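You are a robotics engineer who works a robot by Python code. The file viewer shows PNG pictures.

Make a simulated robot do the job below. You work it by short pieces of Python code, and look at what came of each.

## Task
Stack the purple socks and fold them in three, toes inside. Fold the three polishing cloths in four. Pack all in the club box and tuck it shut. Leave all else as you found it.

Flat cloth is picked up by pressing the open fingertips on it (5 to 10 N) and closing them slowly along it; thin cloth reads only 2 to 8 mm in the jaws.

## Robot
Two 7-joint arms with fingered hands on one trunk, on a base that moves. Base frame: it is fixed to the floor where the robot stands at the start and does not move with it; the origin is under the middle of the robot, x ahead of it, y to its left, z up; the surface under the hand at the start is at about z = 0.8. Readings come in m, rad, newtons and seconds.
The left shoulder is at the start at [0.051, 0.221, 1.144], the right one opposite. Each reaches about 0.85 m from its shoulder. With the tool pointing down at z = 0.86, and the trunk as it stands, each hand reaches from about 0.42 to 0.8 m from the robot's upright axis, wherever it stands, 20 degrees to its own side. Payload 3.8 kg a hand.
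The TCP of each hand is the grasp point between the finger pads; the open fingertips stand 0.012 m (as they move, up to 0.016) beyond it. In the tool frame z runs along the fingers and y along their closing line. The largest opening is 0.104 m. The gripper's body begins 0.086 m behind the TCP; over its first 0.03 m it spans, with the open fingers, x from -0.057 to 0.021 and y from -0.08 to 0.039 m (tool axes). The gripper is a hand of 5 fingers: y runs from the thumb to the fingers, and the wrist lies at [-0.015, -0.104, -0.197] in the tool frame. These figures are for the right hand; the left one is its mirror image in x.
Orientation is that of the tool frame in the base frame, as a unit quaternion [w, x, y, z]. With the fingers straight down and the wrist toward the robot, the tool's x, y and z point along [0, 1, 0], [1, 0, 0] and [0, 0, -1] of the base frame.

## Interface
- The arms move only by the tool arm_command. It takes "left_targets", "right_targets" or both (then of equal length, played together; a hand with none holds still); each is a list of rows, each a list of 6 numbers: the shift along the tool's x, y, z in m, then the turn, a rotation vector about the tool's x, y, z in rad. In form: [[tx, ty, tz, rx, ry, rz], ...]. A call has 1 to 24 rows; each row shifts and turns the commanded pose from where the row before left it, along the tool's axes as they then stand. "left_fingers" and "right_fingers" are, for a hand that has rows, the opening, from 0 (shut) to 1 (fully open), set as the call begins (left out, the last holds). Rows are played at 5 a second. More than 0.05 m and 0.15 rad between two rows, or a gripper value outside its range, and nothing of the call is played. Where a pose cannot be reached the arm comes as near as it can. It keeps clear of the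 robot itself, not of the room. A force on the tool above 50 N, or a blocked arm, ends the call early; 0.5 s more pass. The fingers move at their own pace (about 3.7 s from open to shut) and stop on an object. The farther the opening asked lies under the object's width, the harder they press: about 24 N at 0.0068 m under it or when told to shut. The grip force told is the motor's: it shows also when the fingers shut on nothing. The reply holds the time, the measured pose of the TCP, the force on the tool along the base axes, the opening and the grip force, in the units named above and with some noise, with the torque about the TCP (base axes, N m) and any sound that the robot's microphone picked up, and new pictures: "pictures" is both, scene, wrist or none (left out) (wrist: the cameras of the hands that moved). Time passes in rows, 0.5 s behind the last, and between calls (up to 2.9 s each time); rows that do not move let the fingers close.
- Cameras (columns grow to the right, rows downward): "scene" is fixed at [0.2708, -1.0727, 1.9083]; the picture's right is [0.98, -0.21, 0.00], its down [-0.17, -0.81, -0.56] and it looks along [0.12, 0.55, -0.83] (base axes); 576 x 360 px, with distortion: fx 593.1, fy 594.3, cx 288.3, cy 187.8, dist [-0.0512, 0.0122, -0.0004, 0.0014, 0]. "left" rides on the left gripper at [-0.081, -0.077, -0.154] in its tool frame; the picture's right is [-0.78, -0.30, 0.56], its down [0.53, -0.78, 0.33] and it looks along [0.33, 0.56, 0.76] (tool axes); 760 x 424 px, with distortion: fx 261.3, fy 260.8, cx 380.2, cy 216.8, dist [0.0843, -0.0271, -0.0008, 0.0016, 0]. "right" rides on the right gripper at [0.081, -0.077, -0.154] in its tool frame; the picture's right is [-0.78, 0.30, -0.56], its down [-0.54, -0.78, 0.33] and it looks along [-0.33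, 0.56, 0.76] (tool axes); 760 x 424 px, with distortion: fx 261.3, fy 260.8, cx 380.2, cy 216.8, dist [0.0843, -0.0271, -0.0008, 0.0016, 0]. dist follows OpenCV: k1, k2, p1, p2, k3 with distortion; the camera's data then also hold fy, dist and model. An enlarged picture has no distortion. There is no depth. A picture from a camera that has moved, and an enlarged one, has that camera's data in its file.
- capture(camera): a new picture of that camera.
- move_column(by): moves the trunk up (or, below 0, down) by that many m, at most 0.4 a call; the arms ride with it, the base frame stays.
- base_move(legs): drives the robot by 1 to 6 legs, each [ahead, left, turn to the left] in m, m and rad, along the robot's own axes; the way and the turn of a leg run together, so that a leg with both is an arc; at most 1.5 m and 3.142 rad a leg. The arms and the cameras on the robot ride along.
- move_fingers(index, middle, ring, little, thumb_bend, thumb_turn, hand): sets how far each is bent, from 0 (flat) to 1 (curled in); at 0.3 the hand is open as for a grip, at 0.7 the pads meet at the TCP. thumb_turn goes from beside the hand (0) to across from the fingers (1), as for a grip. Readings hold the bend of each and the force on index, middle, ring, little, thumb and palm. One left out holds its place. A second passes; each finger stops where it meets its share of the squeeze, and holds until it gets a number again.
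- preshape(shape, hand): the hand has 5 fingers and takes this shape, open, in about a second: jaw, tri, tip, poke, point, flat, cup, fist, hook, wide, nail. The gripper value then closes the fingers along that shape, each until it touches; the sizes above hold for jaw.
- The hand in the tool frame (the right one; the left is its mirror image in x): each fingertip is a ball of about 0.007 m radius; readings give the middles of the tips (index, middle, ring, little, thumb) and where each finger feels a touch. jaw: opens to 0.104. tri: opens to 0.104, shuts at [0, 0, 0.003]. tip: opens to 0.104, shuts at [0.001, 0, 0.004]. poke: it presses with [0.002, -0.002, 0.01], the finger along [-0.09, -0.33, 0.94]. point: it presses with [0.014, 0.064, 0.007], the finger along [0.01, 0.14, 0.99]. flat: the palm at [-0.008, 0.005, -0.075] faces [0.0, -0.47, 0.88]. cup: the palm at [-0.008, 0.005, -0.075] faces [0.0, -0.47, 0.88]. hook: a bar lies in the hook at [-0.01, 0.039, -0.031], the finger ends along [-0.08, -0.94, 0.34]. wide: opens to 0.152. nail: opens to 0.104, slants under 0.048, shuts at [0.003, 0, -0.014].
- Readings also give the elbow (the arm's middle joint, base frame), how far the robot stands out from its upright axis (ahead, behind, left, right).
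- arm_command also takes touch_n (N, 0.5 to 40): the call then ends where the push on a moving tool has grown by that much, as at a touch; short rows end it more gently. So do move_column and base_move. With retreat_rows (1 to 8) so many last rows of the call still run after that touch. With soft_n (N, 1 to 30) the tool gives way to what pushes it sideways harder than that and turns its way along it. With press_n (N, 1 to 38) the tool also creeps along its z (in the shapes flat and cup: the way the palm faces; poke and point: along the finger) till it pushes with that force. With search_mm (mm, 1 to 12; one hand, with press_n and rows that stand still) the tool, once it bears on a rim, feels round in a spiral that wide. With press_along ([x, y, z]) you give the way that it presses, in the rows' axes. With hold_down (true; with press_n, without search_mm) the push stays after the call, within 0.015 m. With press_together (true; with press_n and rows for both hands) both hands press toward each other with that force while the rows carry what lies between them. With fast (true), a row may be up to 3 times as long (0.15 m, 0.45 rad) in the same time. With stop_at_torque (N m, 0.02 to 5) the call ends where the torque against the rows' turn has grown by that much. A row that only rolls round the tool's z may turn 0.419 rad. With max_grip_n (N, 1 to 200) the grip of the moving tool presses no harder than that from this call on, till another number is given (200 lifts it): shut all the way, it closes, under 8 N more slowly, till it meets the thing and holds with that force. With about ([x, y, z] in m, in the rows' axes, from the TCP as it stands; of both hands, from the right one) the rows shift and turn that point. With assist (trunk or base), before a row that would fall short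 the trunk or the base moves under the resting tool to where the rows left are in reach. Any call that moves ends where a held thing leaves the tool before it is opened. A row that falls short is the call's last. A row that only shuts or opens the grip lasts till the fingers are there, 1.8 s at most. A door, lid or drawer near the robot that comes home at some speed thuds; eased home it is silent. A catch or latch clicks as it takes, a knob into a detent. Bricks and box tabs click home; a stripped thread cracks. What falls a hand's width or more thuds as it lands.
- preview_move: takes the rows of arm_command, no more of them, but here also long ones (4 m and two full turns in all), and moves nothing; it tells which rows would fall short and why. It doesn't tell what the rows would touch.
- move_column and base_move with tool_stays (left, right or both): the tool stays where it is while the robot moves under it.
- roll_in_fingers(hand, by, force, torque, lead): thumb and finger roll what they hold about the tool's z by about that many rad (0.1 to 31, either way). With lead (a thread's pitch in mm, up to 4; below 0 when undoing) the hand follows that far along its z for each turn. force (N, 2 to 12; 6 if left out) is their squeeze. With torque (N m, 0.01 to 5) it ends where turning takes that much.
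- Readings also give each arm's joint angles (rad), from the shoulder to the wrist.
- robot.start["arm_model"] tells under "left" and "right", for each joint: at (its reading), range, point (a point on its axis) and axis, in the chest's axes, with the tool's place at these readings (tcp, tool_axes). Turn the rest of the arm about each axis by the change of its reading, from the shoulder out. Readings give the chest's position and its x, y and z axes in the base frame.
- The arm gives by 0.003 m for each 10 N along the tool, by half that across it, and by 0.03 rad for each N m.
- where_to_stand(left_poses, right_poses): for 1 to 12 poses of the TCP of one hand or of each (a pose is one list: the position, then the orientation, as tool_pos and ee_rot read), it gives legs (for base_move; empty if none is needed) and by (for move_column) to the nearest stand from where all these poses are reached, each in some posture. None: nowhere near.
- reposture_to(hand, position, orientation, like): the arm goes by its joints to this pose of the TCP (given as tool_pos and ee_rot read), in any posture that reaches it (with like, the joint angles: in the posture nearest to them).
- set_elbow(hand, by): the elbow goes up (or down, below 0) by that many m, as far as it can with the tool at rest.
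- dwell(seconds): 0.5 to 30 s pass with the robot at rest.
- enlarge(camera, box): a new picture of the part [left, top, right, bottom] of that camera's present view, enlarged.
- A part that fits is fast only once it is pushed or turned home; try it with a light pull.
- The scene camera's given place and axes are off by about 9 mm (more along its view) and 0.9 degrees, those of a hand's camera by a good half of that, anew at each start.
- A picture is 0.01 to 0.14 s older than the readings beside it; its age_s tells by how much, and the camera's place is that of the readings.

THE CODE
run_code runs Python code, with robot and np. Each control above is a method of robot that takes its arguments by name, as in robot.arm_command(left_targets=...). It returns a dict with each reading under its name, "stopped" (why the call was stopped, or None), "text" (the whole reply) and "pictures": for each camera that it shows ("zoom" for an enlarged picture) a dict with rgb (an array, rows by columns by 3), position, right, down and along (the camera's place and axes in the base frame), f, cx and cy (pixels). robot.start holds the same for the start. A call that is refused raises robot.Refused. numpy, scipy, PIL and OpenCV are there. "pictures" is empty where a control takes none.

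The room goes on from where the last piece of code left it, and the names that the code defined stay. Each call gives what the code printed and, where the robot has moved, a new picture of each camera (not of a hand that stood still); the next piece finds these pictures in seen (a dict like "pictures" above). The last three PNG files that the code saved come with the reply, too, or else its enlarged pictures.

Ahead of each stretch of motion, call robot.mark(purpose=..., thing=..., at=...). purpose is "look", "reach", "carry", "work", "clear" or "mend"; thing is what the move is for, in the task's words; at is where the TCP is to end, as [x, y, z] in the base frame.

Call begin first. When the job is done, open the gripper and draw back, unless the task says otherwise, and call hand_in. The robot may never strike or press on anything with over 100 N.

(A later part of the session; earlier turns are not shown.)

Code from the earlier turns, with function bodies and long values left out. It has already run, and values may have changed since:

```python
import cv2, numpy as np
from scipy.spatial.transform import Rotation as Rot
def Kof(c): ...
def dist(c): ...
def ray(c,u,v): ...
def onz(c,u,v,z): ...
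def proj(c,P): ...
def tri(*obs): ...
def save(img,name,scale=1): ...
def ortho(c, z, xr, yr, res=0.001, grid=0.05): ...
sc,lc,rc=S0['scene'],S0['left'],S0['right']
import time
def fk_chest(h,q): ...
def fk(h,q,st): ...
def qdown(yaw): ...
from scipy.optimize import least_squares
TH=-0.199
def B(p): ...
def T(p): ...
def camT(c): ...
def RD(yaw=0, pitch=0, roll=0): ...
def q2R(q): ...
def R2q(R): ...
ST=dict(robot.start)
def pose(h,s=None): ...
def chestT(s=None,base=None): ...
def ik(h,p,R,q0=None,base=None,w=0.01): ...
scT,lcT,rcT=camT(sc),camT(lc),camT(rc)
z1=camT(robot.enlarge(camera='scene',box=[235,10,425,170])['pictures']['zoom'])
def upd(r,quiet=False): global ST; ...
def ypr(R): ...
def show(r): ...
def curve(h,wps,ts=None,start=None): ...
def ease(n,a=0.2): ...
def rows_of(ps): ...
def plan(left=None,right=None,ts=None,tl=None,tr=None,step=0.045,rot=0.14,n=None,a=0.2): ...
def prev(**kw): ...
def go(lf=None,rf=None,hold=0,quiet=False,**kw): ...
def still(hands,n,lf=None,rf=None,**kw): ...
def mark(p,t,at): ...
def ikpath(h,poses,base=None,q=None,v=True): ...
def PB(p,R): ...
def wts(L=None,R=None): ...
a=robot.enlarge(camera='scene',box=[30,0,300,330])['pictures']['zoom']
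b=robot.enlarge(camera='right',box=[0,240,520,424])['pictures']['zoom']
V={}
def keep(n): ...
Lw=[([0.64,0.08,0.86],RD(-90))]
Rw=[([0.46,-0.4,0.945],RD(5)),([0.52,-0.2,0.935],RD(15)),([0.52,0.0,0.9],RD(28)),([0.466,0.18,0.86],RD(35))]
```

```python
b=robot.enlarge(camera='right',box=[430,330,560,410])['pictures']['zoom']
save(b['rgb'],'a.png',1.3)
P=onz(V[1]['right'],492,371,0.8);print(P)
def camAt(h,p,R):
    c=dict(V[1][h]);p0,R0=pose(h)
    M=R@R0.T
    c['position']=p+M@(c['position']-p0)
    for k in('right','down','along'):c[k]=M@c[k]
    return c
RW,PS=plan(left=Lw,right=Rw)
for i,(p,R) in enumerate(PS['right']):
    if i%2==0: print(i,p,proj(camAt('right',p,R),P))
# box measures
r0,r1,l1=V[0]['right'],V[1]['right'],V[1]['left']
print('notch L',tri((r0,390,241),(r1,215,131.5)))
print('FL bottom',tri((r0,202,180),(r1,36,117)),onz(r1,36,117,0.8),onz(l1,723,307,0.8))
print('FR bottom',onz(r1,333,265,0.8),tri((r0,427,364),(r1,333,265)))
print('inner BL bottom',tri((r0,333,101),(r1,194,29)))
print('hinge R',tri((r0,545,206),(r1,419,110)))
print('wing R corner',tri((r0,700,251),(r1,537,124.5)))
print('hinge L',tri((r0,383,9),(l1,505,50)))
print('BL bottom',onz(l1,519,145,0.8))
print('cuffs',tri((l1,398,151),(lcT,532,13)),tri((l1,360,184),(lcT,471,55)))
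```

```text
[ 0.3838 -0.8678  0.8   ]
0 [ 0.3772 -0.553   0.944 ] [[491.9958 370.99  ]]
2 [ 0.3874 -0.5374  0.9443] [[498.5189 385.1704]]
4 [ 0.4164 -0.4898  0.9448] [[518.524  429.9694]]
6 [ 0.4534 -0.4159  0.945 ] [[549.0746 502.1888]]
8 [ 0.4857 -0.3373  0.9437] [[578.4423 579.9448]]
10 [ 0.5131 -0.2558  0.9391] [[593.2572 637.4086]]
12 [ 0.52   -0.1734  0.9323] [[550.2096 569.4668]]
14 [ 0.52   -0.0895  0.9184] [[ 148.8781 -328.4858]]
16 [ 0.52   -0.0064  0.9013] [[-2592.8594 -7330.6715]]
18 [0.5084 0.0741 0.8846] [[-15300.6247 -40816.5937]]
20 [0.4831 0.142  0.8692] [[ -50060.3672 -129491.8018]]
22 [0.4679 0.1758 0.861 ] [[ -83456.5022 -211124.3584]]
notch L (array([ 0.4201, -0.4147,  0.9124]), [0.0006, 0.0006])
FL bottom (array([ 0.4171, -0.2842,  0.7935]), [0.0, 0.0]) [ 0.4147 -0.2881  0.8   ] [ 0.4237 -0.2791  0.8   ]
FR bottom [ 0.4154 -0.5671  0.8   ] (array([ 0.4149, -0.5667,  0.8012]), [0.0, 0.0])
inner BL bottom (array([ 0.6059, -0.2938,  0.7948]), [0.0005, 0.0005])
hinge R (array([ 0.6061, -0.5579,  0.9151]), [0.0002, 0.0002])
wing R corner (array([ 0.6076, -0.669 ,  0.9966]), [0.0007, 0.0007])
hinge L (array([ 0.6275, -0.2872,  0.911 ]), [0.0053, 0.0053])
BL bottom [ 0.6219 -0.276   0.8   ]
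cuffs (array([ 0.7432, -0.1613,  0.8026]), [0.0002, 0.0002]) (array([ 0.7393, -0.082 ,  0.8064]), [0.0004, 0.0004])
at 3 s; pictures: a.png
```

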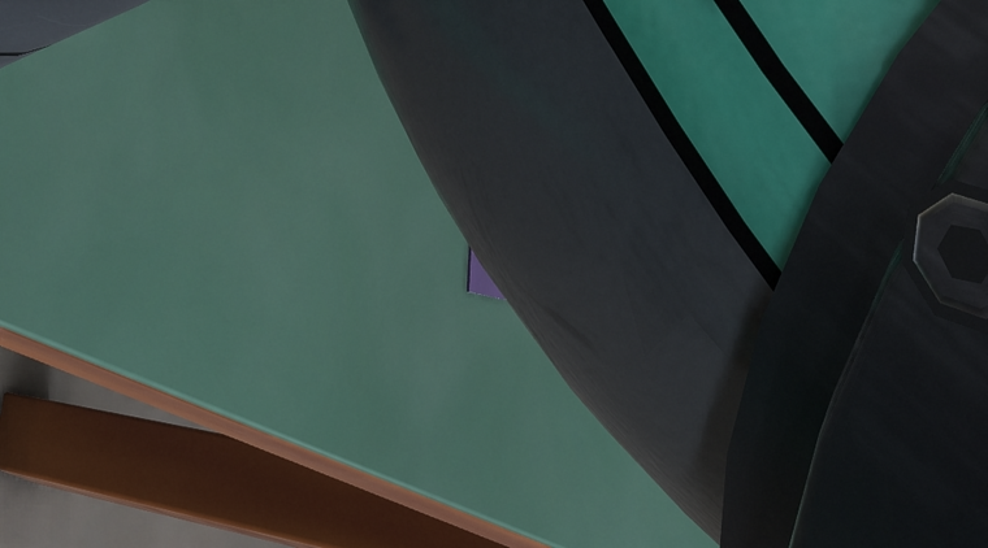

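```python
def hand_sph(h,op=0.5):
    ty=0.007+0.052*op;S=[]
    def cap(a,b,r,n=4):
        for t in np.linspace(0,1,n): S.append(np.r_[np.array(a)*(1-t)+np.array(b)*t,r])
    for x,z in((0.006,0.004),(-0.011,0.004),(-0.028,0),(-0.044,-0.016)):
        mid=[x,0.03+0.03*op,-0.042];cap([x,ty,z],mid,0.009,4);cap(mid,[x,0.022,-0.08],0.011,3)
    for x in(0.002,-0.018,-0.038): cap([x,0.018,-0.09],[x*0.6-0.007,-0.055,-0.14],0.021,4)
    cap([0,-ty,0.003],[0,-0.025-0.03*op,-0.05],0.010,4);cap([0,-0.025-0.03*op,-0.05],[0,-0.04,-0.1],0.017,3)
    cap([-0.015,-0.065,-0.152],[-0.015,-0.104,-0.197],0.042,3)
    cap([0.081,-0.08,-0.16],[0.081,-0.08,-0.16],0.028,1);cap([0.07,-0.09,-0.165],[0.02,-0.08,-0.17],0.012,3)
    S=np.array(S)
    if h=='left':S[:,0]*=-1
    return S
def hs(h,p,R,op=0.5):
    S=hand_sph(h,op);return S[:,:3]@R.T+p,S[:,3]
def hh(pl,pr,ol=0.5,orr=0.5):
    a,ra=hs('left',*pl,ol);b,rb=hs('right',*pr,orr)
    return (np.linalg.norm(a[:,None]-b[None],axis=2)-ra[:,None]-rb[None]).min()
BX=dict(u0=0.418,u1=0.615,v0=-0.567,v1=-0.281,zt=0.913)
def boxpts():
    P=[];b=BX
    for z in np.arange(0.8,b['zt']+1e-6,0.0113):
        for u in np.linspace(b['u0'],b['u1'],21): P+=[[u,b['v0'],z],[u,b['v0']+.012,z],[u,b['v1'],z],[u,b['v1']-.012,z]]
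        for v in np.linspace(b['v0'],b['v1'],29): P+=[[b['u0'],v,z],[b['u1'],v,z]]
    for z in np.arange(b['zt'],b['zt']+0.3,0.01):
        d=z-b['zt'];w=min(0.105,d*1.5) if d<0.197 else 0
        for v in np.arange(b['v0']-w,b['v1']+w+0.005,0.01): P.append([b['u1'],v,z])
    return np.array(P)
from scipy.spatial import cKDTree
BT=cKDTree(boxpts())
def hb(h,p,R,op=0.5):
    a,ra=hs(h,p,R,op);return (BT.query(a)[0]-ra).min()
def chk(ol=0.5,orr=0.5,**kw):
    RW,PS=plan(**kw);n=len(next(iter(PS.values())))
    L=PS.get('left',[pose('left')]*n);Rr=PS.get('right',[pose('right')]*n)
    print('hand-hand',np.array([hh(a,b,ol,orr) for a,b in zip(L,Rr)]).round(3).tolist())
    print('min box L %.3f R %.3f'%(min(hb('left',*a,ol) for a in L),min(hb('right',*a,orr) for a in Rr)),
          'min z L %.3f R %.3f'%tuple(min((hs(h,*a,o)[0][:,2]-hs(h,*a,o)[1]).min() for a in Q) for h,Q,o in(('left',L,ol),('right',Rr,orr))))
Lw=[([0.64,0.08,0.86],RD(-90)),(None,None)]
Rw=[([0.46,-0.42,0.955],RD(5)),([0.52,-0.2,0.95],RD(15)),([0.5,0.0,0.89],RD(28)),([0.466,0.18,0.85],RD(35))]
kw=dict(left=Lw,right=Rw,tl=[0.7,1])
chk(**kw);r=prev(**kw)
```

```text
hand-hand [0.247, 0.247, 0.247, 0.248, 0.251, 0.255, 0.261, 0.267, 0.271, 0.273, 0.273, 0.269, 0.248, 0.226, 0.203, 0.182, 0.159, 0.137, 0.115, 0.095, 0.08, 0.066, 0.059, 0.059, 0.05, 0.048, 0.046, 0.047, 0.048, 0.049]
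min box L 0.050 R 0.019 min z L 0.847 R 0.837
29 rows: every row is in reach
left fingertips at the last pose, as now bent (base frame): [[0.625, -0.103, 0.858], [0.641, -0.107, 0.857], [0.658, -0.112, 0.861], [0.673, -0.112, 0.88], [0.654, 0.011, 0.858]]
right fingertips at the last pose, as now bent (base frame): [[0.543, 0.114, 0.848], [0.55, 0.099, 0.847], [0.557, 0.083, 0.851], [0.561, 0.069, 0.87], [0.438, 0.062, 0.849]]
at 3 s; pictures: scene
```

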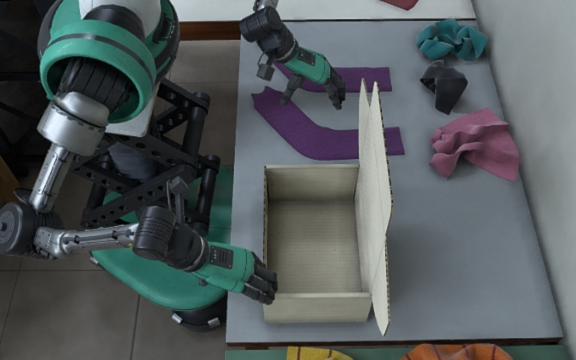

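```python
Lw=[([0.64,0.08,0.845],RD(-90)),(None,None)]
Rw=[([0.46,-0.42,0.955],RD(5)),([0.52,-0.2,0.95],RD(15)),([0.5,0.0,0.89],RD(28)),([0.466,0.18,0.845],RD(35))]
mark('reach','purple socks',[0.64,0.08,0.845])
r=go(left=Lw,right=Rw,tl=[0.8,1],lf=0.5,rf=0.5,step=0.049)
print(ST['left_fingertips'],ST['right_fingertips'],ST['left_joint angles'],ST['right_joint angles'],ST['chest position'])
```

```text
t 7.6 stopped: None
  left [0.6379 0.0767 0.8466] [-88.8   0.3   0.1] F [ 0.1 -0.5  0. ] w 0.052 g 0.1 ff [0.1, 0.0, 0.0, 0.0, 0.1, 0.1]
  right [ 0.5056 -0.0473  0.9058] [25.4 -0.2  0.1] F [ 0.  -0.1 -0.4] w 0.0518 g 0.1 ff [0.0, 0.0, 0.0, 0.0, 0.0, 0.1]
  > right hand out of reach, approached as far as the arm can: row 4 (row 4: joint 1, 2 at its end (1 is at the shoulder); short by 0.01 m and 0.017 rad)
  > left joints allow a turn about the tool's z of: [2.094, -3.491]
  > right joints allow a turn about the tool's z of: [0.0, -1.222]
[[-0.0058, 0.0324, 0.0044], [0.0115, 0.0323, 0.0036], [0.0269, 0.0339, -0.0006], [0.0426, 0.0355, -0.0114], [0.0001, -0.0339, 0.0039]] [[0.0062, 0.0325, 0.0036], [-0.0114, 0.0332, 0.0042], [-0.0266, 0.0334, -0.0003], [-0.042, 0.0362, -0.013], [-0.0004, -0.0341, 0.0036]] [1.447, 0.899, -1.482, 1.531, 1.955, -1.035, -1.018] [-1.157, 2.562, 1.206, 2.238, 0.956, -1.037, 1.363] [0.1042, -0.0572, 1.1486]
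at 8 s; pictures: scene, right, left
```

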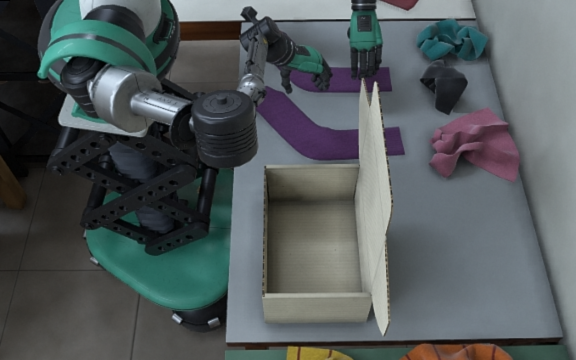

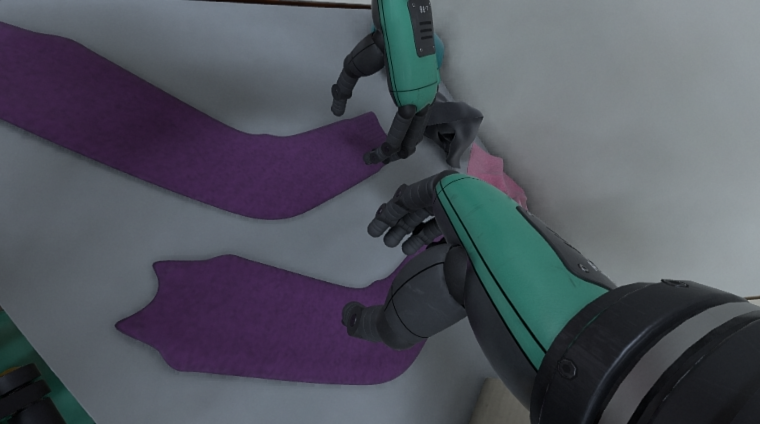

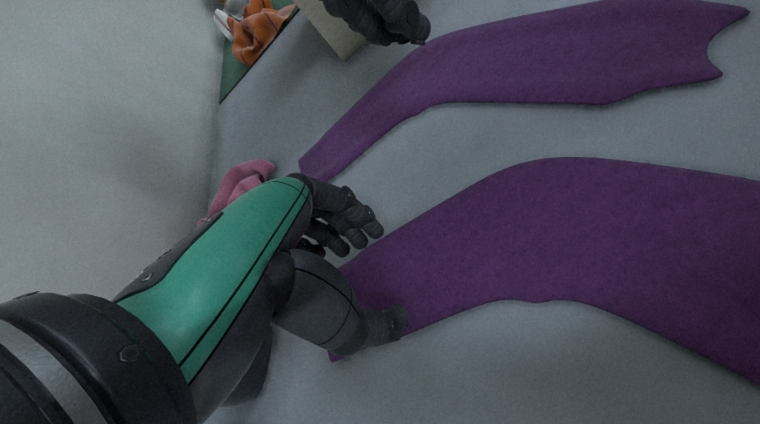

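```python
keep(2)
def fkT(h,q):
    C,c=chestT();p,R,pts=fk_chest(h,q);return C@p+c,C@R,pts@C.T+c
def jline(h,q0,q1,n=12,op=0.5):
    for t in np.linspace(0,1,n):
        q=np.array(q0)*(1-t)+np.array(q1)*t;p,R,pts=fkT(h,q)
        o=pose('left' if h=='right' else 'right')
        print(p.round(3),ypr(R),'elb',pts[3].round(2),'box %.3f'%hb(h,p,R,op),'hh %.3f'%(hh(o,(p,R)) if h=='right' else hh((p,R),o)))
q0=np.array(ST['right_joint angles'])
qf=ikpath('right',[([0.466,0.18,0.845],RD(35))],q=[1.6,0.3,-1.5,2.0,0.9,-1.2,1.3])[0][0]
for P,y in(([0.46,-0.42,0.97],5),([0.5,-0.3,0.99],15),([0.48,-0.1,0.97],25)):
    q1=ikpath('right',[(P,RD(y))],q=[0.4,0.8,-0.3,2.3,0.8,-1.5,0.6])[0][0]
    jline('right',q0,q1,9)
print('direct');jline('right',q0,qf)
r=prev(right=[([0.466,0.18,0.845],RD(35))])
```

```text
right [0.466 0.18  0.845] [35. -0.  0.] err 0.0000 0.000 [ 1.52 -0.12 -1.73  1.68  0.74 -1.23  1.28] elb [ 0.42 -0.22  1.08] wr [0.39 0.11 1.04]
right [ 0.46 -0.42  0.97] [ 5. -0.  0.] err 0.0000 0.000 [ 0.08  0.72  0.57  2.37  1.02 -1.77  0.08] elb [ 0.13 -0.46  0.93] wr [ 0.36 -0.44  1.17]
[ 0.505 -0.047  0.906] [25.4 -0.2  0. ] elb [ 0.37 -0.42  1.2 ] box 0.104 hh 0.092
[ 0.56  -0.163  0.945] [ 16.7   3.1 -10.9] elb [ 0.32 -0.47  1.22] box -0.005 hh 0.173
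[ 0.577 -0.273  0.986] [  8.2   5.2 -18. ] elb [ 0.26 -0.51  1.22] box -0.008 hh 0.275
[ 0.562 -0.365  1.015] [  0.4   5.8 -21.4] elb [ 0.2  -0.54  1.2 ] box 0.001 hh 0.336
[ 0.531 -0.432  1.027] [ -5.8   4.8 -21.3] elb [ 0.15 -0.55  1.16] box 0.030 hh 0.393
[ 0.497 -0.47   1.02 ] [ -9.2   2.5 -18.4] elb [ 0.11 -0.55  1.11] box 0.062 hh 0.437
[ 0.47  -0.478  1.002] [ -8.7  -0.2 -13.2] elb [ 0.1  -0.53  1.05] box 0.078 hh 0.463
[ 0.458 -0.46   0.982] [-3.8 -1.5 -6.6] elb [ 0.1  -0.51  0.99] box 0.057 hh 0.473
[ 0.46 -0.42  0.97] [ 5. -0. -0.] elb [ 0.13 -0.46  0.93] box 0.045 hh 0.451
right [ 0.5  -0.3   0.99] [15. -0.  0.] err 0.0000 0.000 [ 0.46  0.95  0.    2.39  1.08 -1.65  0.39] elb [ 0.19 -0.5   0.99] wr [ 0.4  -0.34  1.19]
[ 0.505 -0.047  0.906] [25.4 -0.2  0. ] elb [ 0.37 -0.42  1.2 ] box 0.104 hh 0.092
[ 0.556 -0.167  0.936] [ 15.8   1.9 -11.6] elb [ 0.32 -0.46  1.23] box -0.002 hh 0.175
[ 0.569 -0.275  0.97 ] [  6.4   3.5 -18.5] elb [ 0.27 -0.5   1.24] box -0.008 hh 0.266
[ 0.555 -0.359  0.994] [ -1.8   3.8 -20.8] elb [ 0.21 -0.53  1.23] box 0.006 hh 0.321
[ 0.529 -0.409  1.   ] [ -7.5   2.6 -19.3] elb [ 0.16 -0.55  1.19] box 0.030 hh 0.367
[ 0.507 -0.425  0.993] [ -9.1   0.2 -15.1] elb [ 0.14 -0.55  1.14] box 0.051 hh 0.395
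[ 0.495 -0.408  0.982] [-5.8 -2.  -9.5] elb [ 0.13 -0.55  1.09] box 0.061 hh 0.403
[ 0.495 -0.364  0.978] [ 2.5 -2.4 -3.7] elb [ 0.15 -0.53  1.03] box 0.060 hh 0.391
[ 0.5  -0.3   0.99] [15. -0. -0.] elb [ 0.19 -0.5   0.99] box 0.049 hh 0.327
right [ 0.48 -0.1   0.97] [25. -0.  0.] err 0.0000 0.000 [ 0.82  0.47 -0.69  2.41  0.67 -1.86  0.64] elb [ 0.31 -0.39  0.95] wr [ 0.39 -0.16  1.17]
[ 0.505 -0.047  0.906] [25.4 -0.2  0. ] elb [ 0.37 -0.42  1.2 ] box 0.104 hh 0.092
[ 0.565 -0.212  0.931] [ 10.1   2.8 -14.1] elb [ 0.31 -0.48  1.23] box -0.006 hh 0.215
[ 0.563 -0.349  0.957] [ -4.4   5.  -20.3] elb [ 0.24 -0.52  1.23] box -0.001 hh 0.289
[ 0.527 -0.432  0.955] [-16.3   4.1 -19.9] elb [ 0.17 -0.55  1.19] box 0.031 hh 0.350
[ 0.494 -0.45   0.928] [-22.3  -0.1 -15.3] elb [ 0.13 -0.55  1.13] box 0.037 hh 0.375
[ 0.483 -0.406  0.898] [-20.4  -5.4  -8.4] elb [ 0.13 -0.54  1.05] box 0.024 hh 0.357
[ 0.492 -0.318  0.892] [-10.3  -8.1  -1.2] elb [ 0.17 -0.5   0.99] box 0.009 hh 0.312
[ 0.498 -0.208  0.919] [ 5.8 -5.9  2.9] elb [ 0.24 -0.45  0.95] box 0.026 hh 0.234
[ 0.48 -0.1   0.97] [25.  0.  0.] elb [ 0.31 -0.39  0.95] box 0.080 hh 0.162
direct
[ 0.505 -0.047  0.906] [25.4 -0.2  0. ] elb [ 0.37 -0.42  1.2 ] box 0.104 hh 0.092
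[ 0.584 -0.21   0.923] [ 5.7  3.3 -8.3] elb [ 0.31 -0.47  1.23] box -0.009 hh 0.215
[ 0.6   -0.36   0.942] [-13.4   6.6  -9. ] elb [ 0.24 -0.52  1.23] box -0.015 hh 0.294
[ 0.575 -0.466  0.932] [-30.    5.9  -3.9] elb [ 0.18 -0.54  1.2 ] box -0.006 hh 0.384
[ 0.546 -0.505  0.886] [-41.2   0.2   3.6] elb [ 0.14 -0.55  1.14] box -0.007 hh 0.432
[ 0.54  -0.472  0.826] [-44.7  -8.7  11.5] elb [ 0.13 -0.54  1.07] box 0.002 hh 0.421
[ 0.559 -0.376  0.782] [-39.6 -17.   19.7] elb [ 0.16 -0.52  1.01] box 0.008 hh 0.353
[ 0.585 -0.238  0.775] [-27.2 -21.4  27.4] elb [ 0.22 -0.47  0.96] box -0.029 hh 0.246
[ 0.589 -0.088  0.801] [-10.9 -20.   31.7] elb [ 0.29 -0.42  0.95] box 0.031 hh 0.123
[0.559 0.044 0.837] [  5.5 -14.   29.1] elb [ 0.35 -0.36  0.97] box 0.106 hh 0.001
[0.507 0.137 0.855] [20.8 -6.4 18.3] elb [ 0.4  -0.29  1.02] box 0.220 hh 0.028
[0.466 0.18  0.845] [35.  0.  0.] elb [ 0.42 -0.22  1.08] box 0.317 hh 0.039
7 rows: right hand would fall short: row 1, 2, 3, 4, 5, 6, 7 (row 1: joint 1, 2 at its end (1 is at the shoulder); short by 0.015 m and 0.0 rad; another posture of the arm reaches the last pose; with assist the robot looks for a place from which the rows are in reach)
right fingertips at the last pose, as now bent (base frame): [[0.52, 0.103, 0.842], [0.527, 0.088, 0.842], [0.534, 0.073, 0.846], [0.542, 0.061, 0.858], [0.461, 0.071, 0.843]]
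at 8 s; pictures: scene
```

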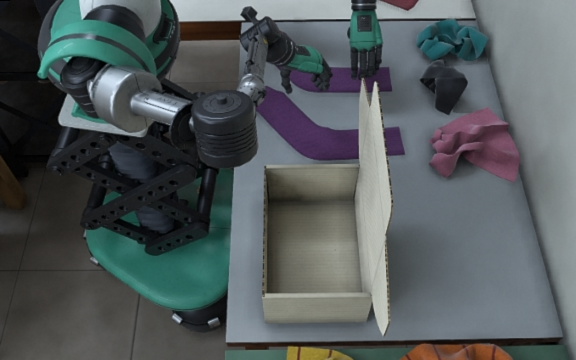

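```python
for tv in(-0.28,-0.35,-0.42):
    Rw=[([0.51,-0.2,0.95],RD(15)),([0.49+(tv+0.28)*0.2,tv,0.955],RD(8)),([0.515,-0.2,0.95],RD(15)),([0.5,0.0,0.89],RD(28)),([0.466,0.18,0.845],RD(35))]
    r=prev(right=Rw,step=0.0495,a=0.08)
q=q0
out=ikpath('right',[([0.51,-0.12,0.93],RD(20)),([0.51,-0.2,0.95],RD(15)),([0.5,-0.26,0.96],RD(12)),([0.49,-0.32,0.96],RD(10)),([0.48,-0.37,0.96],RD(8))],q=q0)
for (qq,_),P,y in zip(out[2:],([0.5,-0.26,0.96],[0.49,-0.32,0.96],[0.48,-0.37,0.96]),(12,10,8)):
    q1=ikpath('right',[([0.49,-0.26,0.975],RD(15))],q=[0.9,0.8,-0.5,2.3,0.8,-1.5,0.6])[0][0]
    jline('right',qq,q1,7)
```

```text
21 rows: right hand would fall short: row 14, 15, 16, 17, 18, 19, 20, 21 (row 14: joint 1, 2 at its end (1 is at the shoulder); short by 0.007 m and 0.0 rad; another posture of the arm reaches the last pose; with assist the robot looks for a place from which the rows are in reach)
right fingertips at the last pose, as now bent (base frame): [[0.52, 0.103, 0.842], [0.527, 0.088, 0.842], [0.535, 0.073, 0.846], [0.542, 0.061, 0.858], [0.461, 0.071, 0.843]]
25 rows: right hand would fall short: row 17, 18, 19, 20, 21, 22, 23, 24 (row 17: joint 1, 2 at its end (1 is at the shoulder); short by 0.012 m and 0.017 rad; another posture of the arm reaches the last pose; with assist the robot looks for a place from which the rows are in reach)
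right fingertips at the last pose, as now bent (base frame): [[0.52, 0.103, 0.842], [0.527, 0.088, 0.842], [0.534, 0.074, 0.846], [0.542, 0.061, 0.858], [0.461, 0.071, 0.843]]
30 rows: right hand would fall short: row 19, 20, 21, 22, 23, 24 (row 19: joint 1, 2 at its end (1 is at the shoulder); short by 0.063 m and 0.052 rad; another posture of the arm reaches the last pose; with assist the robot looks for a place from which the rows are in reach)
right fingertips at the last pose, as now bent (base frame): [[0.52, 0.104, 0.842], [0.527, 0.088, 0.842], [0.534, 0.074, 0.846], [0.542, 0.061, 0.858], [0.461, 0.071, 0.843]]
right [ 0.51 -0.12  0.93] [20. -0.  0.] err 0.0000 0.000 [-1.08  2.3   1.18  2.34  1.02 -1.04  1.26] elb [ 0.32 -0.48  1.21] wr [ 0.42 -0.17  1.13]
right [ 0.51 -0.2   0.95] [15. -0.  0.] err 0.0000 0.000 [-1.01  2.    1.16  2.41  1.1  -1.05  1.07] elb [ 0.25 -0.52  1.19] wr [ 0.41 -0.24  1.15]
right [ 0.5  -0.26  0.96] [12. -0.  0.] err 0.0000 0.000 [-0.97  1.76  1.16  2.44  1.17 -1.08  0.88] elb [ 0.19 -0.55  1.17] wr [ 0.4  -0.3   1.16]
right [ 0.49 -0.32  0.96] [10. -0.  0.] err 0.0000 0.000 [-0.97  1.53  1.17  2.43  1.23 -1.09  0.65] elb [ 0.13 -0.55  1.14] wr [ 0.39 -0.35  1.16]
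right [ 0.48 -0.37  0.96] [ 8. -0.  0.] err 0.0000 0.000 [-0.97  1.37  1.2   2.4   1.29 -1.1   0.47] elb [ 0.09 -0.55  1.12] wr [ 0.38 -0.4   1.16]
right [ 0.49  -0.26   0.975] [15. -0.  0.] err 0.0000 0.000 [ 0.55  1.06 -0.22  2.46  1.05 -1.54  0.58] elb [ 0.2  -0.52  1.02] wr [ 0.39 -0.3   1.17]
[ 0.5  -0.26  0.96] [12. -0. -0.] elb [ 0.19 -0.55  1.17] box 0.036 hh 0.285
[ 0.496 -0.312  0.964] [ 6.  -0.3 -3.4] elb [ 0.15 -0.55  1.16] box 0.039 hh 0.337
[ 0.489 -0.342  0.965] [ 1.8 -0.6 -4. ] elb [ 0.13 -0.55  1.13] box 0.052 hh 0.370
[ 0.483 -0.35   0.963] [ 0.3 -1.  -2.6] elb [ 0.12 -0.55  1.1 ] box 0.047 hh 0.379
[ 0.482 -0.335  0.961] [ 2.1 -1.2 -0.6] elb [ 0.13 -0.54  1.07] box 0.046 hh 0.365
[ 0.486 -0.303  0.964] [ 7.2 -0.9  0.7] elb [ 0.16 -0.53  1.04] box 0.038 hh 0.332
[ 0.49  -0.26   0.975] [15. -0. -0.] elb [ 0.2  -0.52  1.02] box 0.050 hh 0.290
right [ 0.49  -0.26   0.975] [15. -0.  0.] err 0.0000 0.000 [ 0.55  1.06 -0.22  2.46  1.05 -1.54  0.58] elb [ 0.2  -0.52  1.02] wr [ 0.39 -0.3   1.17]
[ 0.49 -0.32  0.96] [10. -0. -0.] elb [ 0.13 -0.55  1.14] box 0.037 hh 0.344
[ 0.483 -0.344  0.96 ] [ 6.  -0.6 -1. ] elb [ 0.11 -0.55  1.12] box 0.045 hh 0.370
[ 0.479 -0.353  0.958] [ 3.6 -1.  -0.5] elb [ 0.11 -0.55  1.1 ] box 0.041 hh 0.381
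[ 0.478 -0.346  0.956] [ 3.3 -1.2  0.7] elb [ 0.11 -0.54  1.07] box 0.039 hh 0.374
[ 0.481 -0.325  0.958] [ 5.3 -1.1  1.8] elb [ 0.13 -0.54  1.05] box 0.038 hh 0.354
[ 0.486 -0.295  0.964] [ 9.3 -0.7  1.9] elb [ 0.16 -0.53  1.03] box 0.038 hh 0.324
[ 0.49  -0.26   0.975] [15. -0. -0.] elb [ 0.2  -0.52  1.02] box 0.050 hh 0.290
right [ 0.49  -0.26   0.975] [15. -0.  0.] err 0.0000 0.000 [ 0.55  1.06 -0.22  2.46  1.05 -1.54  0.58] elb [ 0.2  -0.52  1.02] wr [ 0.39 -0.3   1.17]
[ 0.48 -0.37  0.96] [ 8. -0. -0.] elb [ 0.09 -0.55  1.12] box 0.043 hh 0.395
[ 0.475 -0.373  0.956] [ 5.5 -0.6  0.7] elb [ 0.08 -0.54  1.1 ] box 0.037 hh 0.400
[ 0.473 -0.365  0.953] [ 4.5 -1.   1.9] elb [ 0.09 -0.54  1.07] box 0.034 hh 0.393
[ 0.476 -0.347  0.953] [ 5.2 -1.2  3.1] elb [ 0.1  -0.54  1.05] box 0.035 hh 0.375
[ 0.481 -0.322  0.956] [ 7.3 -1.   3.6] elb [ 0.13 -0.53  1.03] box 0.034 hh 0.349
[ 0.486 -0.291  0.964] [10.7 -0.6  2.7] elb [ 0.16 -0.52  1.02] box 0.037 hh 0.319
[ 0.49  -0.26   0.975] [15. -0. -0.] elb [ 0.2  -0.52  1.02] box 0.050 hh 0.290
at 8 s; pictures: scene
```

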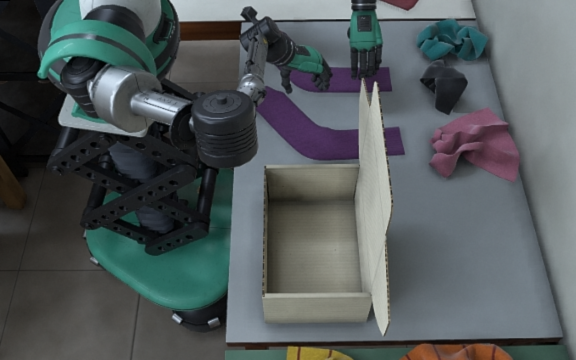

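```python
mark('mend','purple socks',[0.5,-0.27,0.975])
r=go(right=[([0.505,-0.16,0.955],RD(17)),([0.5,-0.27,0.975],RD(12))])
q0=np.array(ST['right_joint angles']);print(q0)
q1=ikpath('right',[([0.5,-0.19,0.975],RD(18))],q=[0.9,0.8,-0.5,2.3,0.8,-1.5,0.6])[0][0]
jline('right',q0,q1,9)
```

```text
t 9.4 stopped: None
  left [0.6374 0.0773 0.8466] [-88.7   0.4   0.2] F [0.3 0.1 0. ] w 0.052 g 0.0 ff [0.1, 0.0, 0.1, 0.0, 0.0, 0.1]
  right [ 0.4995 -0.2696  0.975 ] [12.   0.4  0.1] F [ 0.2  0.  -0.1] w 0.0518 g 0.0 ff [0.1, 0.0, 0.0, 0.0, 0.0, 0.1]
  > right joints allow a turn about the tool's z of: [2.094, -3.665]
[-0.703  1.735  0.937  2.438  1.239 -1.059  0.831]
right [ 0.5   -0.19   0.975] [18. -0.  0.] err 0.0000 0.000 [ 0.82  0.85 -0.55  2.43  0.91 -1.66  0.67] elb [ 0.26 -0.48  1.  ] wr [ 0.41 -0.24  1.17]
[ 0.5   -0.269  0.975] [12.   0.4  0.1] elb [ 0.17 -0.55  1.18] box 0.049 hh 0.297
[ 0.497 -0.311  0.974] [ 5.7  0.3 -1.2] elb [ 0.15 -0.55  1.16] box 0.048 hh 0.339
[ 0.492 -0.336  0.969] [ 1.1 -0.1 -0.8] elb [ 0.13 -0.55  1.13] box 0.054 hh 0.365
[ 0.489 -0.343  0.961] [-1.4 -0.8  0.7] elb [ 0.13 -0.55  1.1 ] box 0.049 hh 0.372
[ 0.489 -0.333  0.954] [-1.6 -1.5  2.6] elb [ 0.13 -0.54  1.07] box 0.042 hh 0.362
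[ 0.492 -0.309  0.951] [ 0.6 -1.9  4.1] elb [ 0.15 -0.53  1.04] box 0.026 hh 0.336
[ 0.497 -0.274  0.953] [ 5.  -1.7  4.7] elb [ 0.18 -0.52  1.01] box 0.026 hh 0.301
[ 0.5   -0.233  0.962] [10.9 -1.   3.5] elb [ 0.22 -0.5   1.  ] box 0.045 hh 0.261
[ 0.5   -0.19   0.975] [18.  0.  0.] elb [ 0.26 -0.48  1.  ] box 0.048 hh 0.225
at 9 s; pictures: scene, right
```

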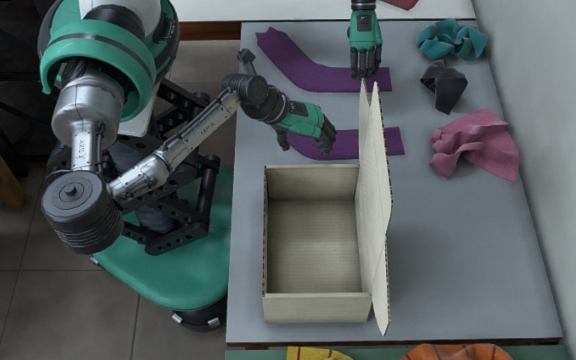

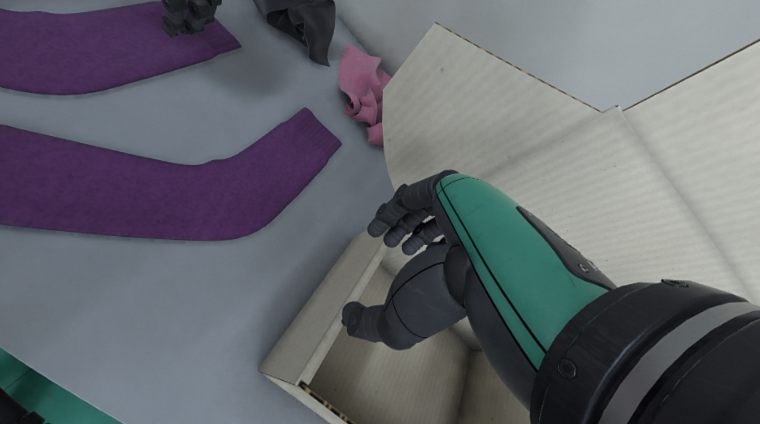

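```python
keep(3)
pp=PB([0.5,-0.19,0.98],RD(18))
mark('mend','purple socks',[0.5,-0.19,0.98])
r=upd(robot.reposture_to(hand='right',position=pp[:3],orientation=pp[3:],like=[float(x) for x in q1]))
print(ST['right_joint angles'])
Rw=[([0.5,0.0,0.9],RD(28)),([0.466,0.18,0.845],RD(35))]
chk(right=Rw);r=prev(right=Rw)
```

```text
t 12.5 stopped: None
  left [0.6374 0.0772 0.8466] [-88.7   0.4   0.2] F [ 0.  -0.2  0. ] w 0.052 g 0.0 ff [0.0, 0.2, 0.1, 0.0, 0.1, 0.1]
  right [ 0.5002 -0.1897  0.9795] [17.9  0.1 -0.2] F [ 0.  -0.2 -0.2] w 0.0518 g 0.1 ff [0.0, 0.1, 0.0, 0.0, 0.0, 0.0]
[0.841, 0.836, -0.548, 2.428, 0.916, -1.681, 0.677]
hand-hand [0.226, 0.218, 0.194, 0.16, 0.126, 0.096, 0.074, 0.056, 0.048, 0.035, 0.033, 0.036, 0.039]
min box L 0.215 R 0.047 min z L 0.833 R 0.832
12 rows: every row is in reach
right fingertips at the last pose, as now bent (base frame): [[0.519, 0.104, 0.843], [0.526, 0.088, 0.843], [0.533, 0.074, 0.847], [0.541, 0.061, 0.859], [0.46, 0.071, 0.844]]
at 13 s; pictures: scene, right
```

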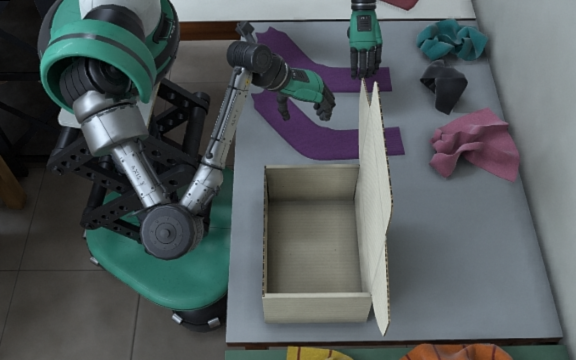

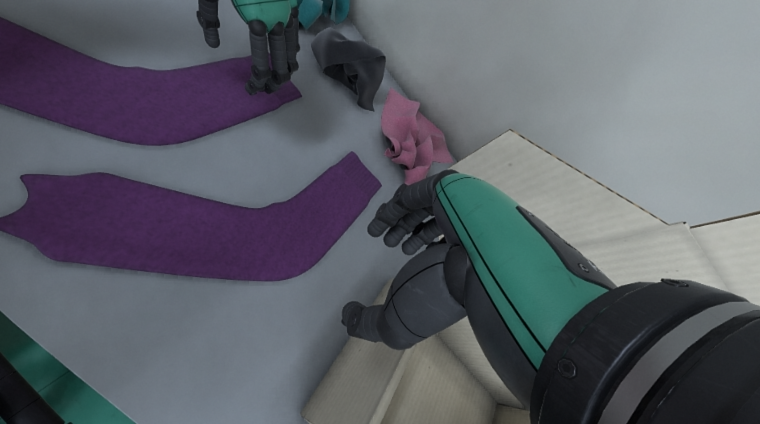

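```python
keep(4)
def purple(rgb):
    f=cv2.GaussianBlur(np.asarray(rgb).astype(np.float32),(0,0),0.8)
    R_,G_,B_=f[...,0],f[...,1],f[...,2]
    s=((R_+B_)/2-G_)/(G_+25)
    return (s>0.22)&(B_>R_*0.98),f
def outline(c):
    m,f=purple(c['rgb']);m=m.astype(np.uint8)
    cs,_=cv2.findContours(cv2.resize(m.astype(np.float32),None,fx=3,fy=3,interpolation=cv2.INTER_LINEAR).__gt__(0.5).astype(np.uint8),cv2.RETR_EXTERNAL,cv2.CHAIN_APPROX_NONE)
    pts=[];H,W=m.shape;g=f.mean(2)
    for k in cs:
        if len(k)<300: continue
        k=(k[:,0,:]+0.5)/3-0.5
        t=np.roll(k,-9,0)-np.roll(k,9,0);t/=np.linalg.norm(t,axis=1)[:,None]+1e-9
        n=np.c_[-t[:,1],t[:,0]]
        for p,nn in zip(k[::9],n[::9]):
            ok=True
            for d in(5,8):
                q=(p+nn*d).round().astype(int)
                if not(2<q[0]<W-3 and 2<q[1]<H-3) or m[q[1],q[0]]: ok=False;break
                px=f[q[1],q[0]]
                if g[q[1],q[0]]<72 or px[2]<px[0]+2 or px[1]>px[0]*1.3: ok=False
            if ok: pts.append(p)
    return np.array(pts)
views=[('scene',z1),('left',V[0]['left']),('left',V[1]['left']),('left',V[2]['left']),('right',V[2]['right']),('right',V[3]['right']),('right',V[4]['right'])]
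def norm_pts(c,uv):
    p=cv2.undistortPointsIter(np.array(uv,float)[:,None,:],Kof(c),dist(c),None,None,(3,50,1e-9))[:,0];return np.c_[p,np.ones(len(p))]
OL=[norm_pts(c,outline(c)) for n,c in views];print([len(o) for o in OL])
CAL={'scene':np.zeros(6),'left':np.zeros(6),'right':np.zeros(6)}
def fix(c,x):
    A=np.stack([c['right'],c['down'],c['along']],1);U,_,Vt=np.linalg.svd(A);A=U@Vt
    d=dict(c);d['position']=np.array(c['position'])+A@x[:3];A=A@Rot.from_rotvec(x[3:]).as_matrix()
    d['right'],d['down'],d['along']=A.T;return d
def bp(c,N,z):
    D=N@np.stack([c['right'],c['down'],c['along']],0);return c['position']+D*((z-c['position'][2])/D[:,2])[:,None]
def allp(x):
    X=dict(scene=x[:6],left=x[6:12],right=x[12:18])
    return [bp(fix(c,X[n]),N,0.802+x[18])[:,:2] for (n,c),N in zip(views,OL)]
sig=np.r_[[.006,.006,.009],[.009]*3,([.003]*3+[.005]*3)*2,.005]
x=np.zeros(19)
for it,thr in enumerate((0.02,0.015,0.01,0.006,0.005,0.004,0.004,0.004)):
    P=allp(x);prs=[]
    for i in range(len(P)):
        for j in range(len(P)):
            if i==j: continue
            tr=cKDTree(P[j]);d,k=tr.query(P[i],k=4)
            for a in np.where((d[:,0]<thr)&(d[:,3]<thr+0.008))[0]:
                Q=P[j][k[a]];w,vv=np.linalg.eigh(np.cov(Q.T));prs.append((i,a,j,k[a,0],*vv[:,0]))
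    prs=np.array(prs);I=prs[:,:4].astype(int);off=np.r_[0,np.cumsum([len(p) for p in P])]
    def f(x):
        Q=np.vstack(allp(x));e=((Q[off[I[:,0]]+I[:,1]]-Q[off[I[:,2]]+I[:,3]])*prs[:,4:]).sum(1)
        return np.r_[e/0.002/np.sqrt(len(e)/60),x/sig]
    s=least_squares(f,x);x=s.x
print(x.round(4),'rms',np.sqrt(np.mean(f(x)[:-19]**2))*0.002*np.sqrt(len(I)/60))
CAL=dict(scene=x[:6],left=x[6:12],right=x[12:18]);ZS=0.802+x[18]
import matplotlib;matplotlib.use('Agg');import matplotlib.pyplot as plt
plt.figure(figsize=(11,9))
for p in allp(x): plt.plot(p[:,1],p[:,0],'.',ms=2)
plt.gca().invert_xaxis();plt.axis('equal');plt.grid();plt.tight_layout();plt.savefig('a.png',dpi=90);plt.close()
```

```text
[383, 359, 193, 376, 424, 349, 436]
[-0.0022 -0.0016  0.0058 -0.0066 -0.009  -0.0017  0.004   0.0015  0.001   0.0001 -0.0005 -0.0019  0.0022 -0.0048 -0.0029  0.0047 -0.001   0.0019 -0.0039] rms 0.0014111924034407677
Traceback (most recent call last):
  File "code19", line 57, in <module>
    import matplotlib;matplotlib.use('Agg');import matplotlib.pyplot as plt
    ^^^^^^^^^^^^^^^^^
ModuleNotFoundError: No module named 'matplotlib'
at 13 s; pictures: none, as the robot has not moved
```

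```python
def cam(n,c=None): return fix(camT(c if c is not None else seen[n]),CAL[n])
def keep(n):
    V[n]={k:camT(v) for k,v in seen.items()};return V[n]
def C(i,n): return fix(V[i][n],CAL[n])
def draw(im,P,xr,yr,res,col=(255,0,0),rad=1):
    for p in np.atleast_2d(P): cv2.circle(im,(int(round((yr[1]-p[1])/res)),int(round((xr[1]-p[0])/res))),rad,col,-1)
    return im
xr,yr=(0.32,0.85),(-0.3,0.35)
im=ortho(fix(z1,CAL['scene']),ZS,xr,yr,0.0007)
P=allp(x)
for p,col in zip(P,[(255,255,255),(255,0,0),(255,128,0),(255,255,0),(0,255,0),(0,255,255),(0,128,255)]): draw(im,p,xr,yr,0.0007,col)
save(im,'a.png')
A=np.vstack(P)
sep=lambda p:(p[:,1]>np.interp(p[:,0],[0.37,0.45,0.55,0.76],[0.14,0.1,-0.01,-0.02]))
S1,S2=A[sep(A)],A[~sep(A)]
t2=cKDTree(S2);c1=np.array([0.55,0.13])
def tf(p,y): return (p-c1)@Rot.from_euler('z',y[2]).as_matrix()[:2,:2].T+c1+y[:2]
s=least_squares(lambda y:t2.query(tf(S1,y))[0],[0,-0.21,0.05],loss='soft_l1',f_scale=0.002,diff_step=1e-2);Y12=s.x
print(Y12,np.degrees(Y12[2]),np.mean(s.fun))
print('leg v range',[ (S1[abs(S1[:,0]-0.64)<0.01][:,1]).min(),(S1[abs(S1[:,0]-0.64)<0.01][:,1]).max()])
n=np.array([np.cos(np.radians(35)),np.sin(np.radians(35))]);t=np.array([-n[1],n[0]]);Q=S1-[0.466,0.18];Q=Q[abs(Q@t)<0.01]@n;print('foot',Q.min(),Q.max())
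```

```text
[ 0.0008 -0.2091  0.0596] 3.4125252277659635 0.0009025756105234987
leg v range [np.float64(0.030016295117782865), np.float64(0.11966776862157202)]
foot -0.05022574203737359 0.03690032367549454
at 13 s; pictures: a.png
```

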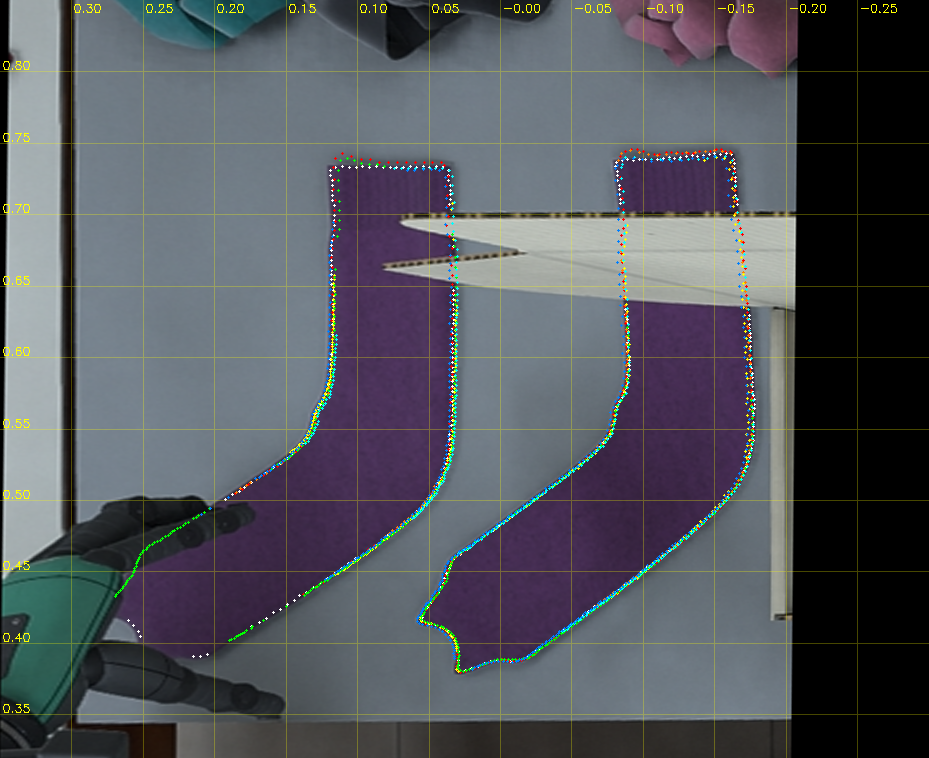

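```python
GL=np.array([0.64,0.075]);GR=np.array([0.4605,0.176])
mark('reach','purple socks',[*GR,0.812])
r=go(left=[([*GL,0.835],RD(-90)),([*GL,0.822],RD(-90))],right=[([0.495,0.0,0.9],RD(28)),([0.462,0.165,0.85],RD(35)),([*GR,0.822],RD(35))])
r=still(['left','right'],6,press_n=6)
print(ST['left_fingertips'],ST['right_fingertips'],ST['right_joint angles'])
```

```text
t 15.6 stopped: None
  left [0.6408 0.0756 0.8219] [-90.   -0.1  -0.2] F [ 0.4 -0.2 -0.3] w 0.052 g 0.1 ff [0.0, 0.0, 0.0, 0.1, 0.0, 0.0]
  right [0.4592 0.1764 0.8237] [35.1  0.1  0.2] F [-0.1 -0.3 -0.1] w 0.0518 g 0.0 ff [0.0, 0.1, 0.0, 0.0, 0.0, 0.1]
  > left joints allow a turn about the tool's z of: [2.094, -3.665]
  > right joints allow a turn about the tool's z of: [0.698, -1.92]
t 16.9 stopped: None
  left [0.6401 0.0747 0.8143] [-89.8  -0.    0. ] F [0.5 0.7 5.5] w 0.0516 g 0.0 ff [0.0, 0.0, 0.0, 0.0, 0.0, 0.0]
  right [0.4592 0.1768 0.8131] [35.   0.4  0.2] F [ 0.6 -0.5  7.9] w 0.052 g 0.2 ff [0.0, 0.0, 0.0, 0.1, 0.0, 0.1]
  > left joints allow a turn about the tool's z of: [2.094, -3.665]
  > right joints allow a turn about the tool's z of: [0.698, -1.92]
[[-0.0055, 0.0322, 0.0044], [0.0115, 0.0316, 0.0036], [0.0269, 0.0339, -0.0006], [0.0426, 0.0355, -0.0114], [0.0001, -0.0339, 0.0039]] [[0.0062, 0.0325, 0.0036], [-0.0114, 0.0332, 0.0042], [-0.0266, 0.0334, -0.0003], [-0.042, 0.0362, -0.013], [-0.0004, -0.0341, 0.0036]] [1.098, -0.086, -1.525, 1.677, 0.414, -1.363, 1.026]
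at 17 s; pictures: scene, right, left
```

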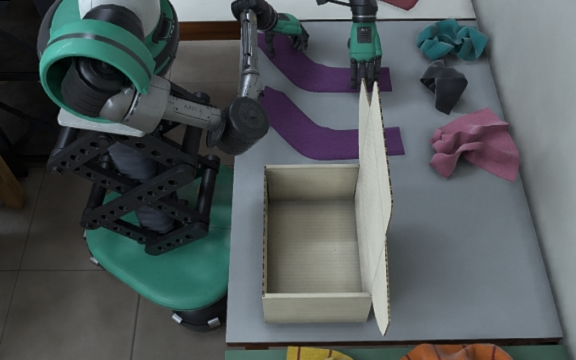

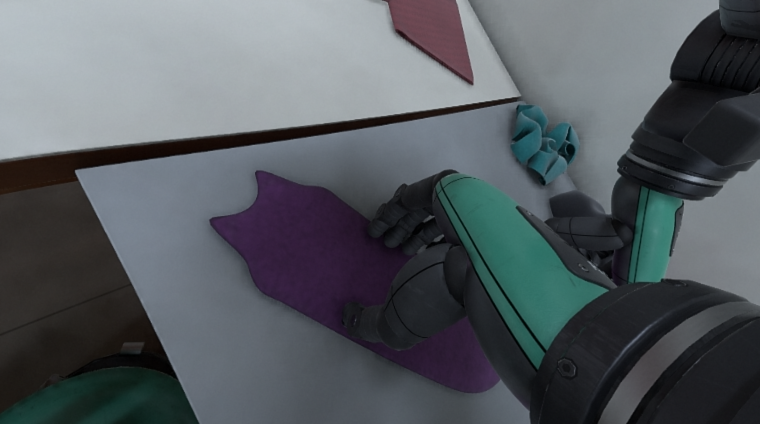

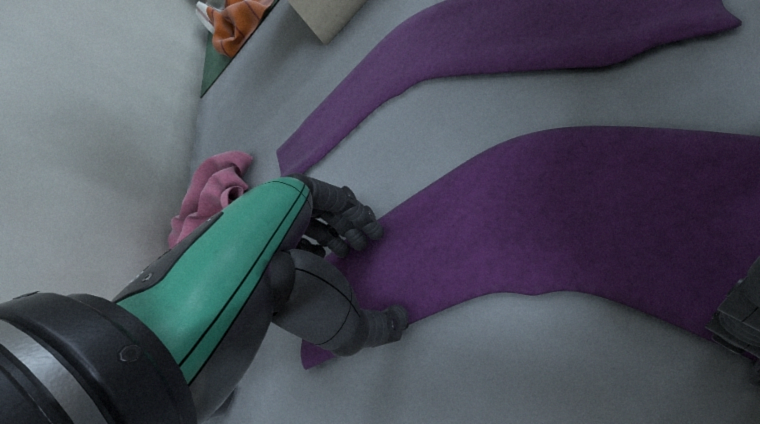

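```python
mark('work','purple socks',[*GR,0.813])
t0=time.time()
r=still(['left','right'],11,lf=0,rf=0,press_n=6)
print(time.time()-t0,ST['left_fingertips'],ST['right_fingertips'])
```

```text
t 21.9 stopped: None
  left [0.6399 0.0752 0.8153] [-89.8  -0.3  -0.1] F [0.  0.9 5.7] w 0.0 g 24.1 ff [0.0, 0.1, 0.0, 0.1, 0.0, 0.0]
  right [0.4589 0.177  0.8131] [35.   0.3  0.3] F [-1.  -1.3  6.2] w 0.0 g 24.0 ff [0.0, 0.0, 0.0, 0.1, 0.0, 0.1]
  > left joints allow a turn about the tool's z of: [2.094, -3.665]
  > right joints allow a turn about the tool's z of: [0.698, -1.92]
48.76264548301697 [[-0.0071, 0.006, 0.0051], [0.0117, 0.0018, 0.0027], [0.027, -0.0006, 0.0003], [0.0432, 0.0009, -0.0123], [-0.001, -0.0092, 0.0038]] [[0.0062, 0.0031, 0.0042], [-0.01, 0.0034, 0.0029], [-0.0283, -0.0002, 0.0001], [-0.0426, 0.0004, -0.0124], [-0.0014, -0.0083, 0.0038]]
at 22 s; pictures: scene, right, left
```

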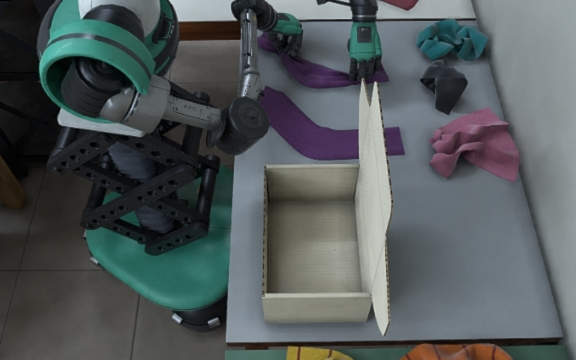

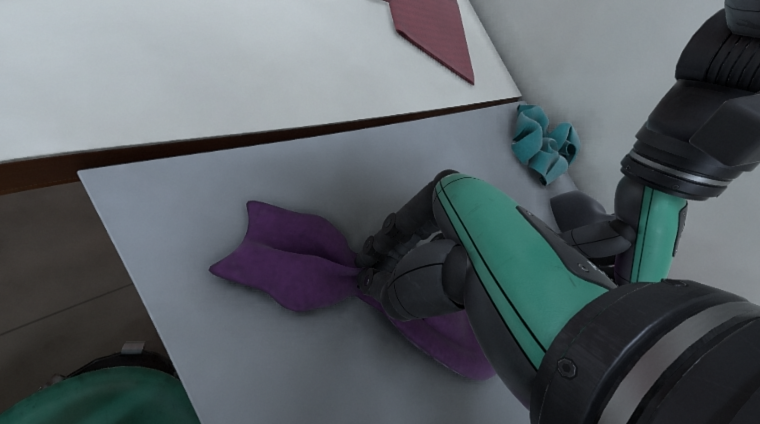

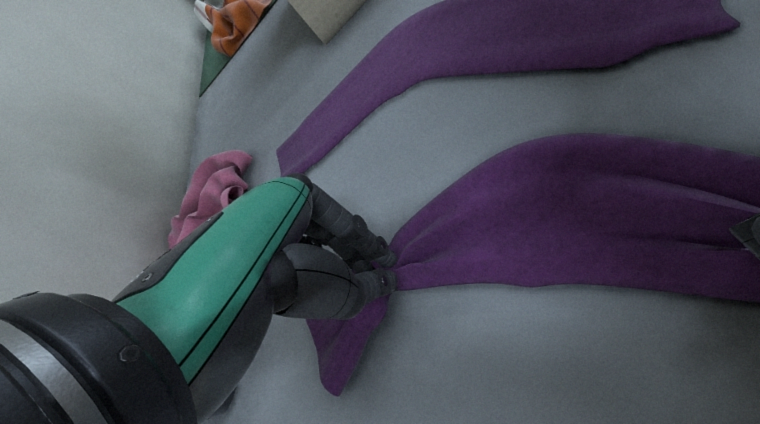

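```python
TL=tf(GL,Y12);TR=tf(GR,Y12);print(TL,TR)
mark('carry','purple socks',[*TR,0.82])
f=0.25
r=go(left=[([*GL,0.835],RD(-90)),([*(GL+(TL-GL)*f),0.86],RD(-89))],right=[([*GR,0.835],RD(35)),([*(GR+(TR-GR)*f),0.86],RD(36))],step=0.015)
a=robot.enlarge(camera='scene',box=[235,10,425,170])['pictures']['zoom'];save(a['rgb'],'a.png',1.8)
```

```text
[ 0.6439 -0.1287] [ 0.4587 -0.0385]
t 24.0 stopped: None
  left [0.6406 0.0244 0.8562] [-89.4  -0.1  -0.4] F [ 0.5 -0.2 -0.4] w 0.0 g 24.1 ff [0.1, 0.0, 0.0, 0.0, 0.0, 0.0]
  right [0.461  0.1215 0.8581] [36.  -0.5 -0.2] F [ 0.2 -0.1 -0.3] w 0.0 g 23.9 ff [0.1, 0.0, 0.1, 0.0, 0.0, 0.1]
  > left joints allow a turn about the tool's z of: [2.094, -3.491]
  > right joints allow a turn about the tool's z of: [1.396, -2.443]
at 24 s; pictures: scene, right, left, a.png
```

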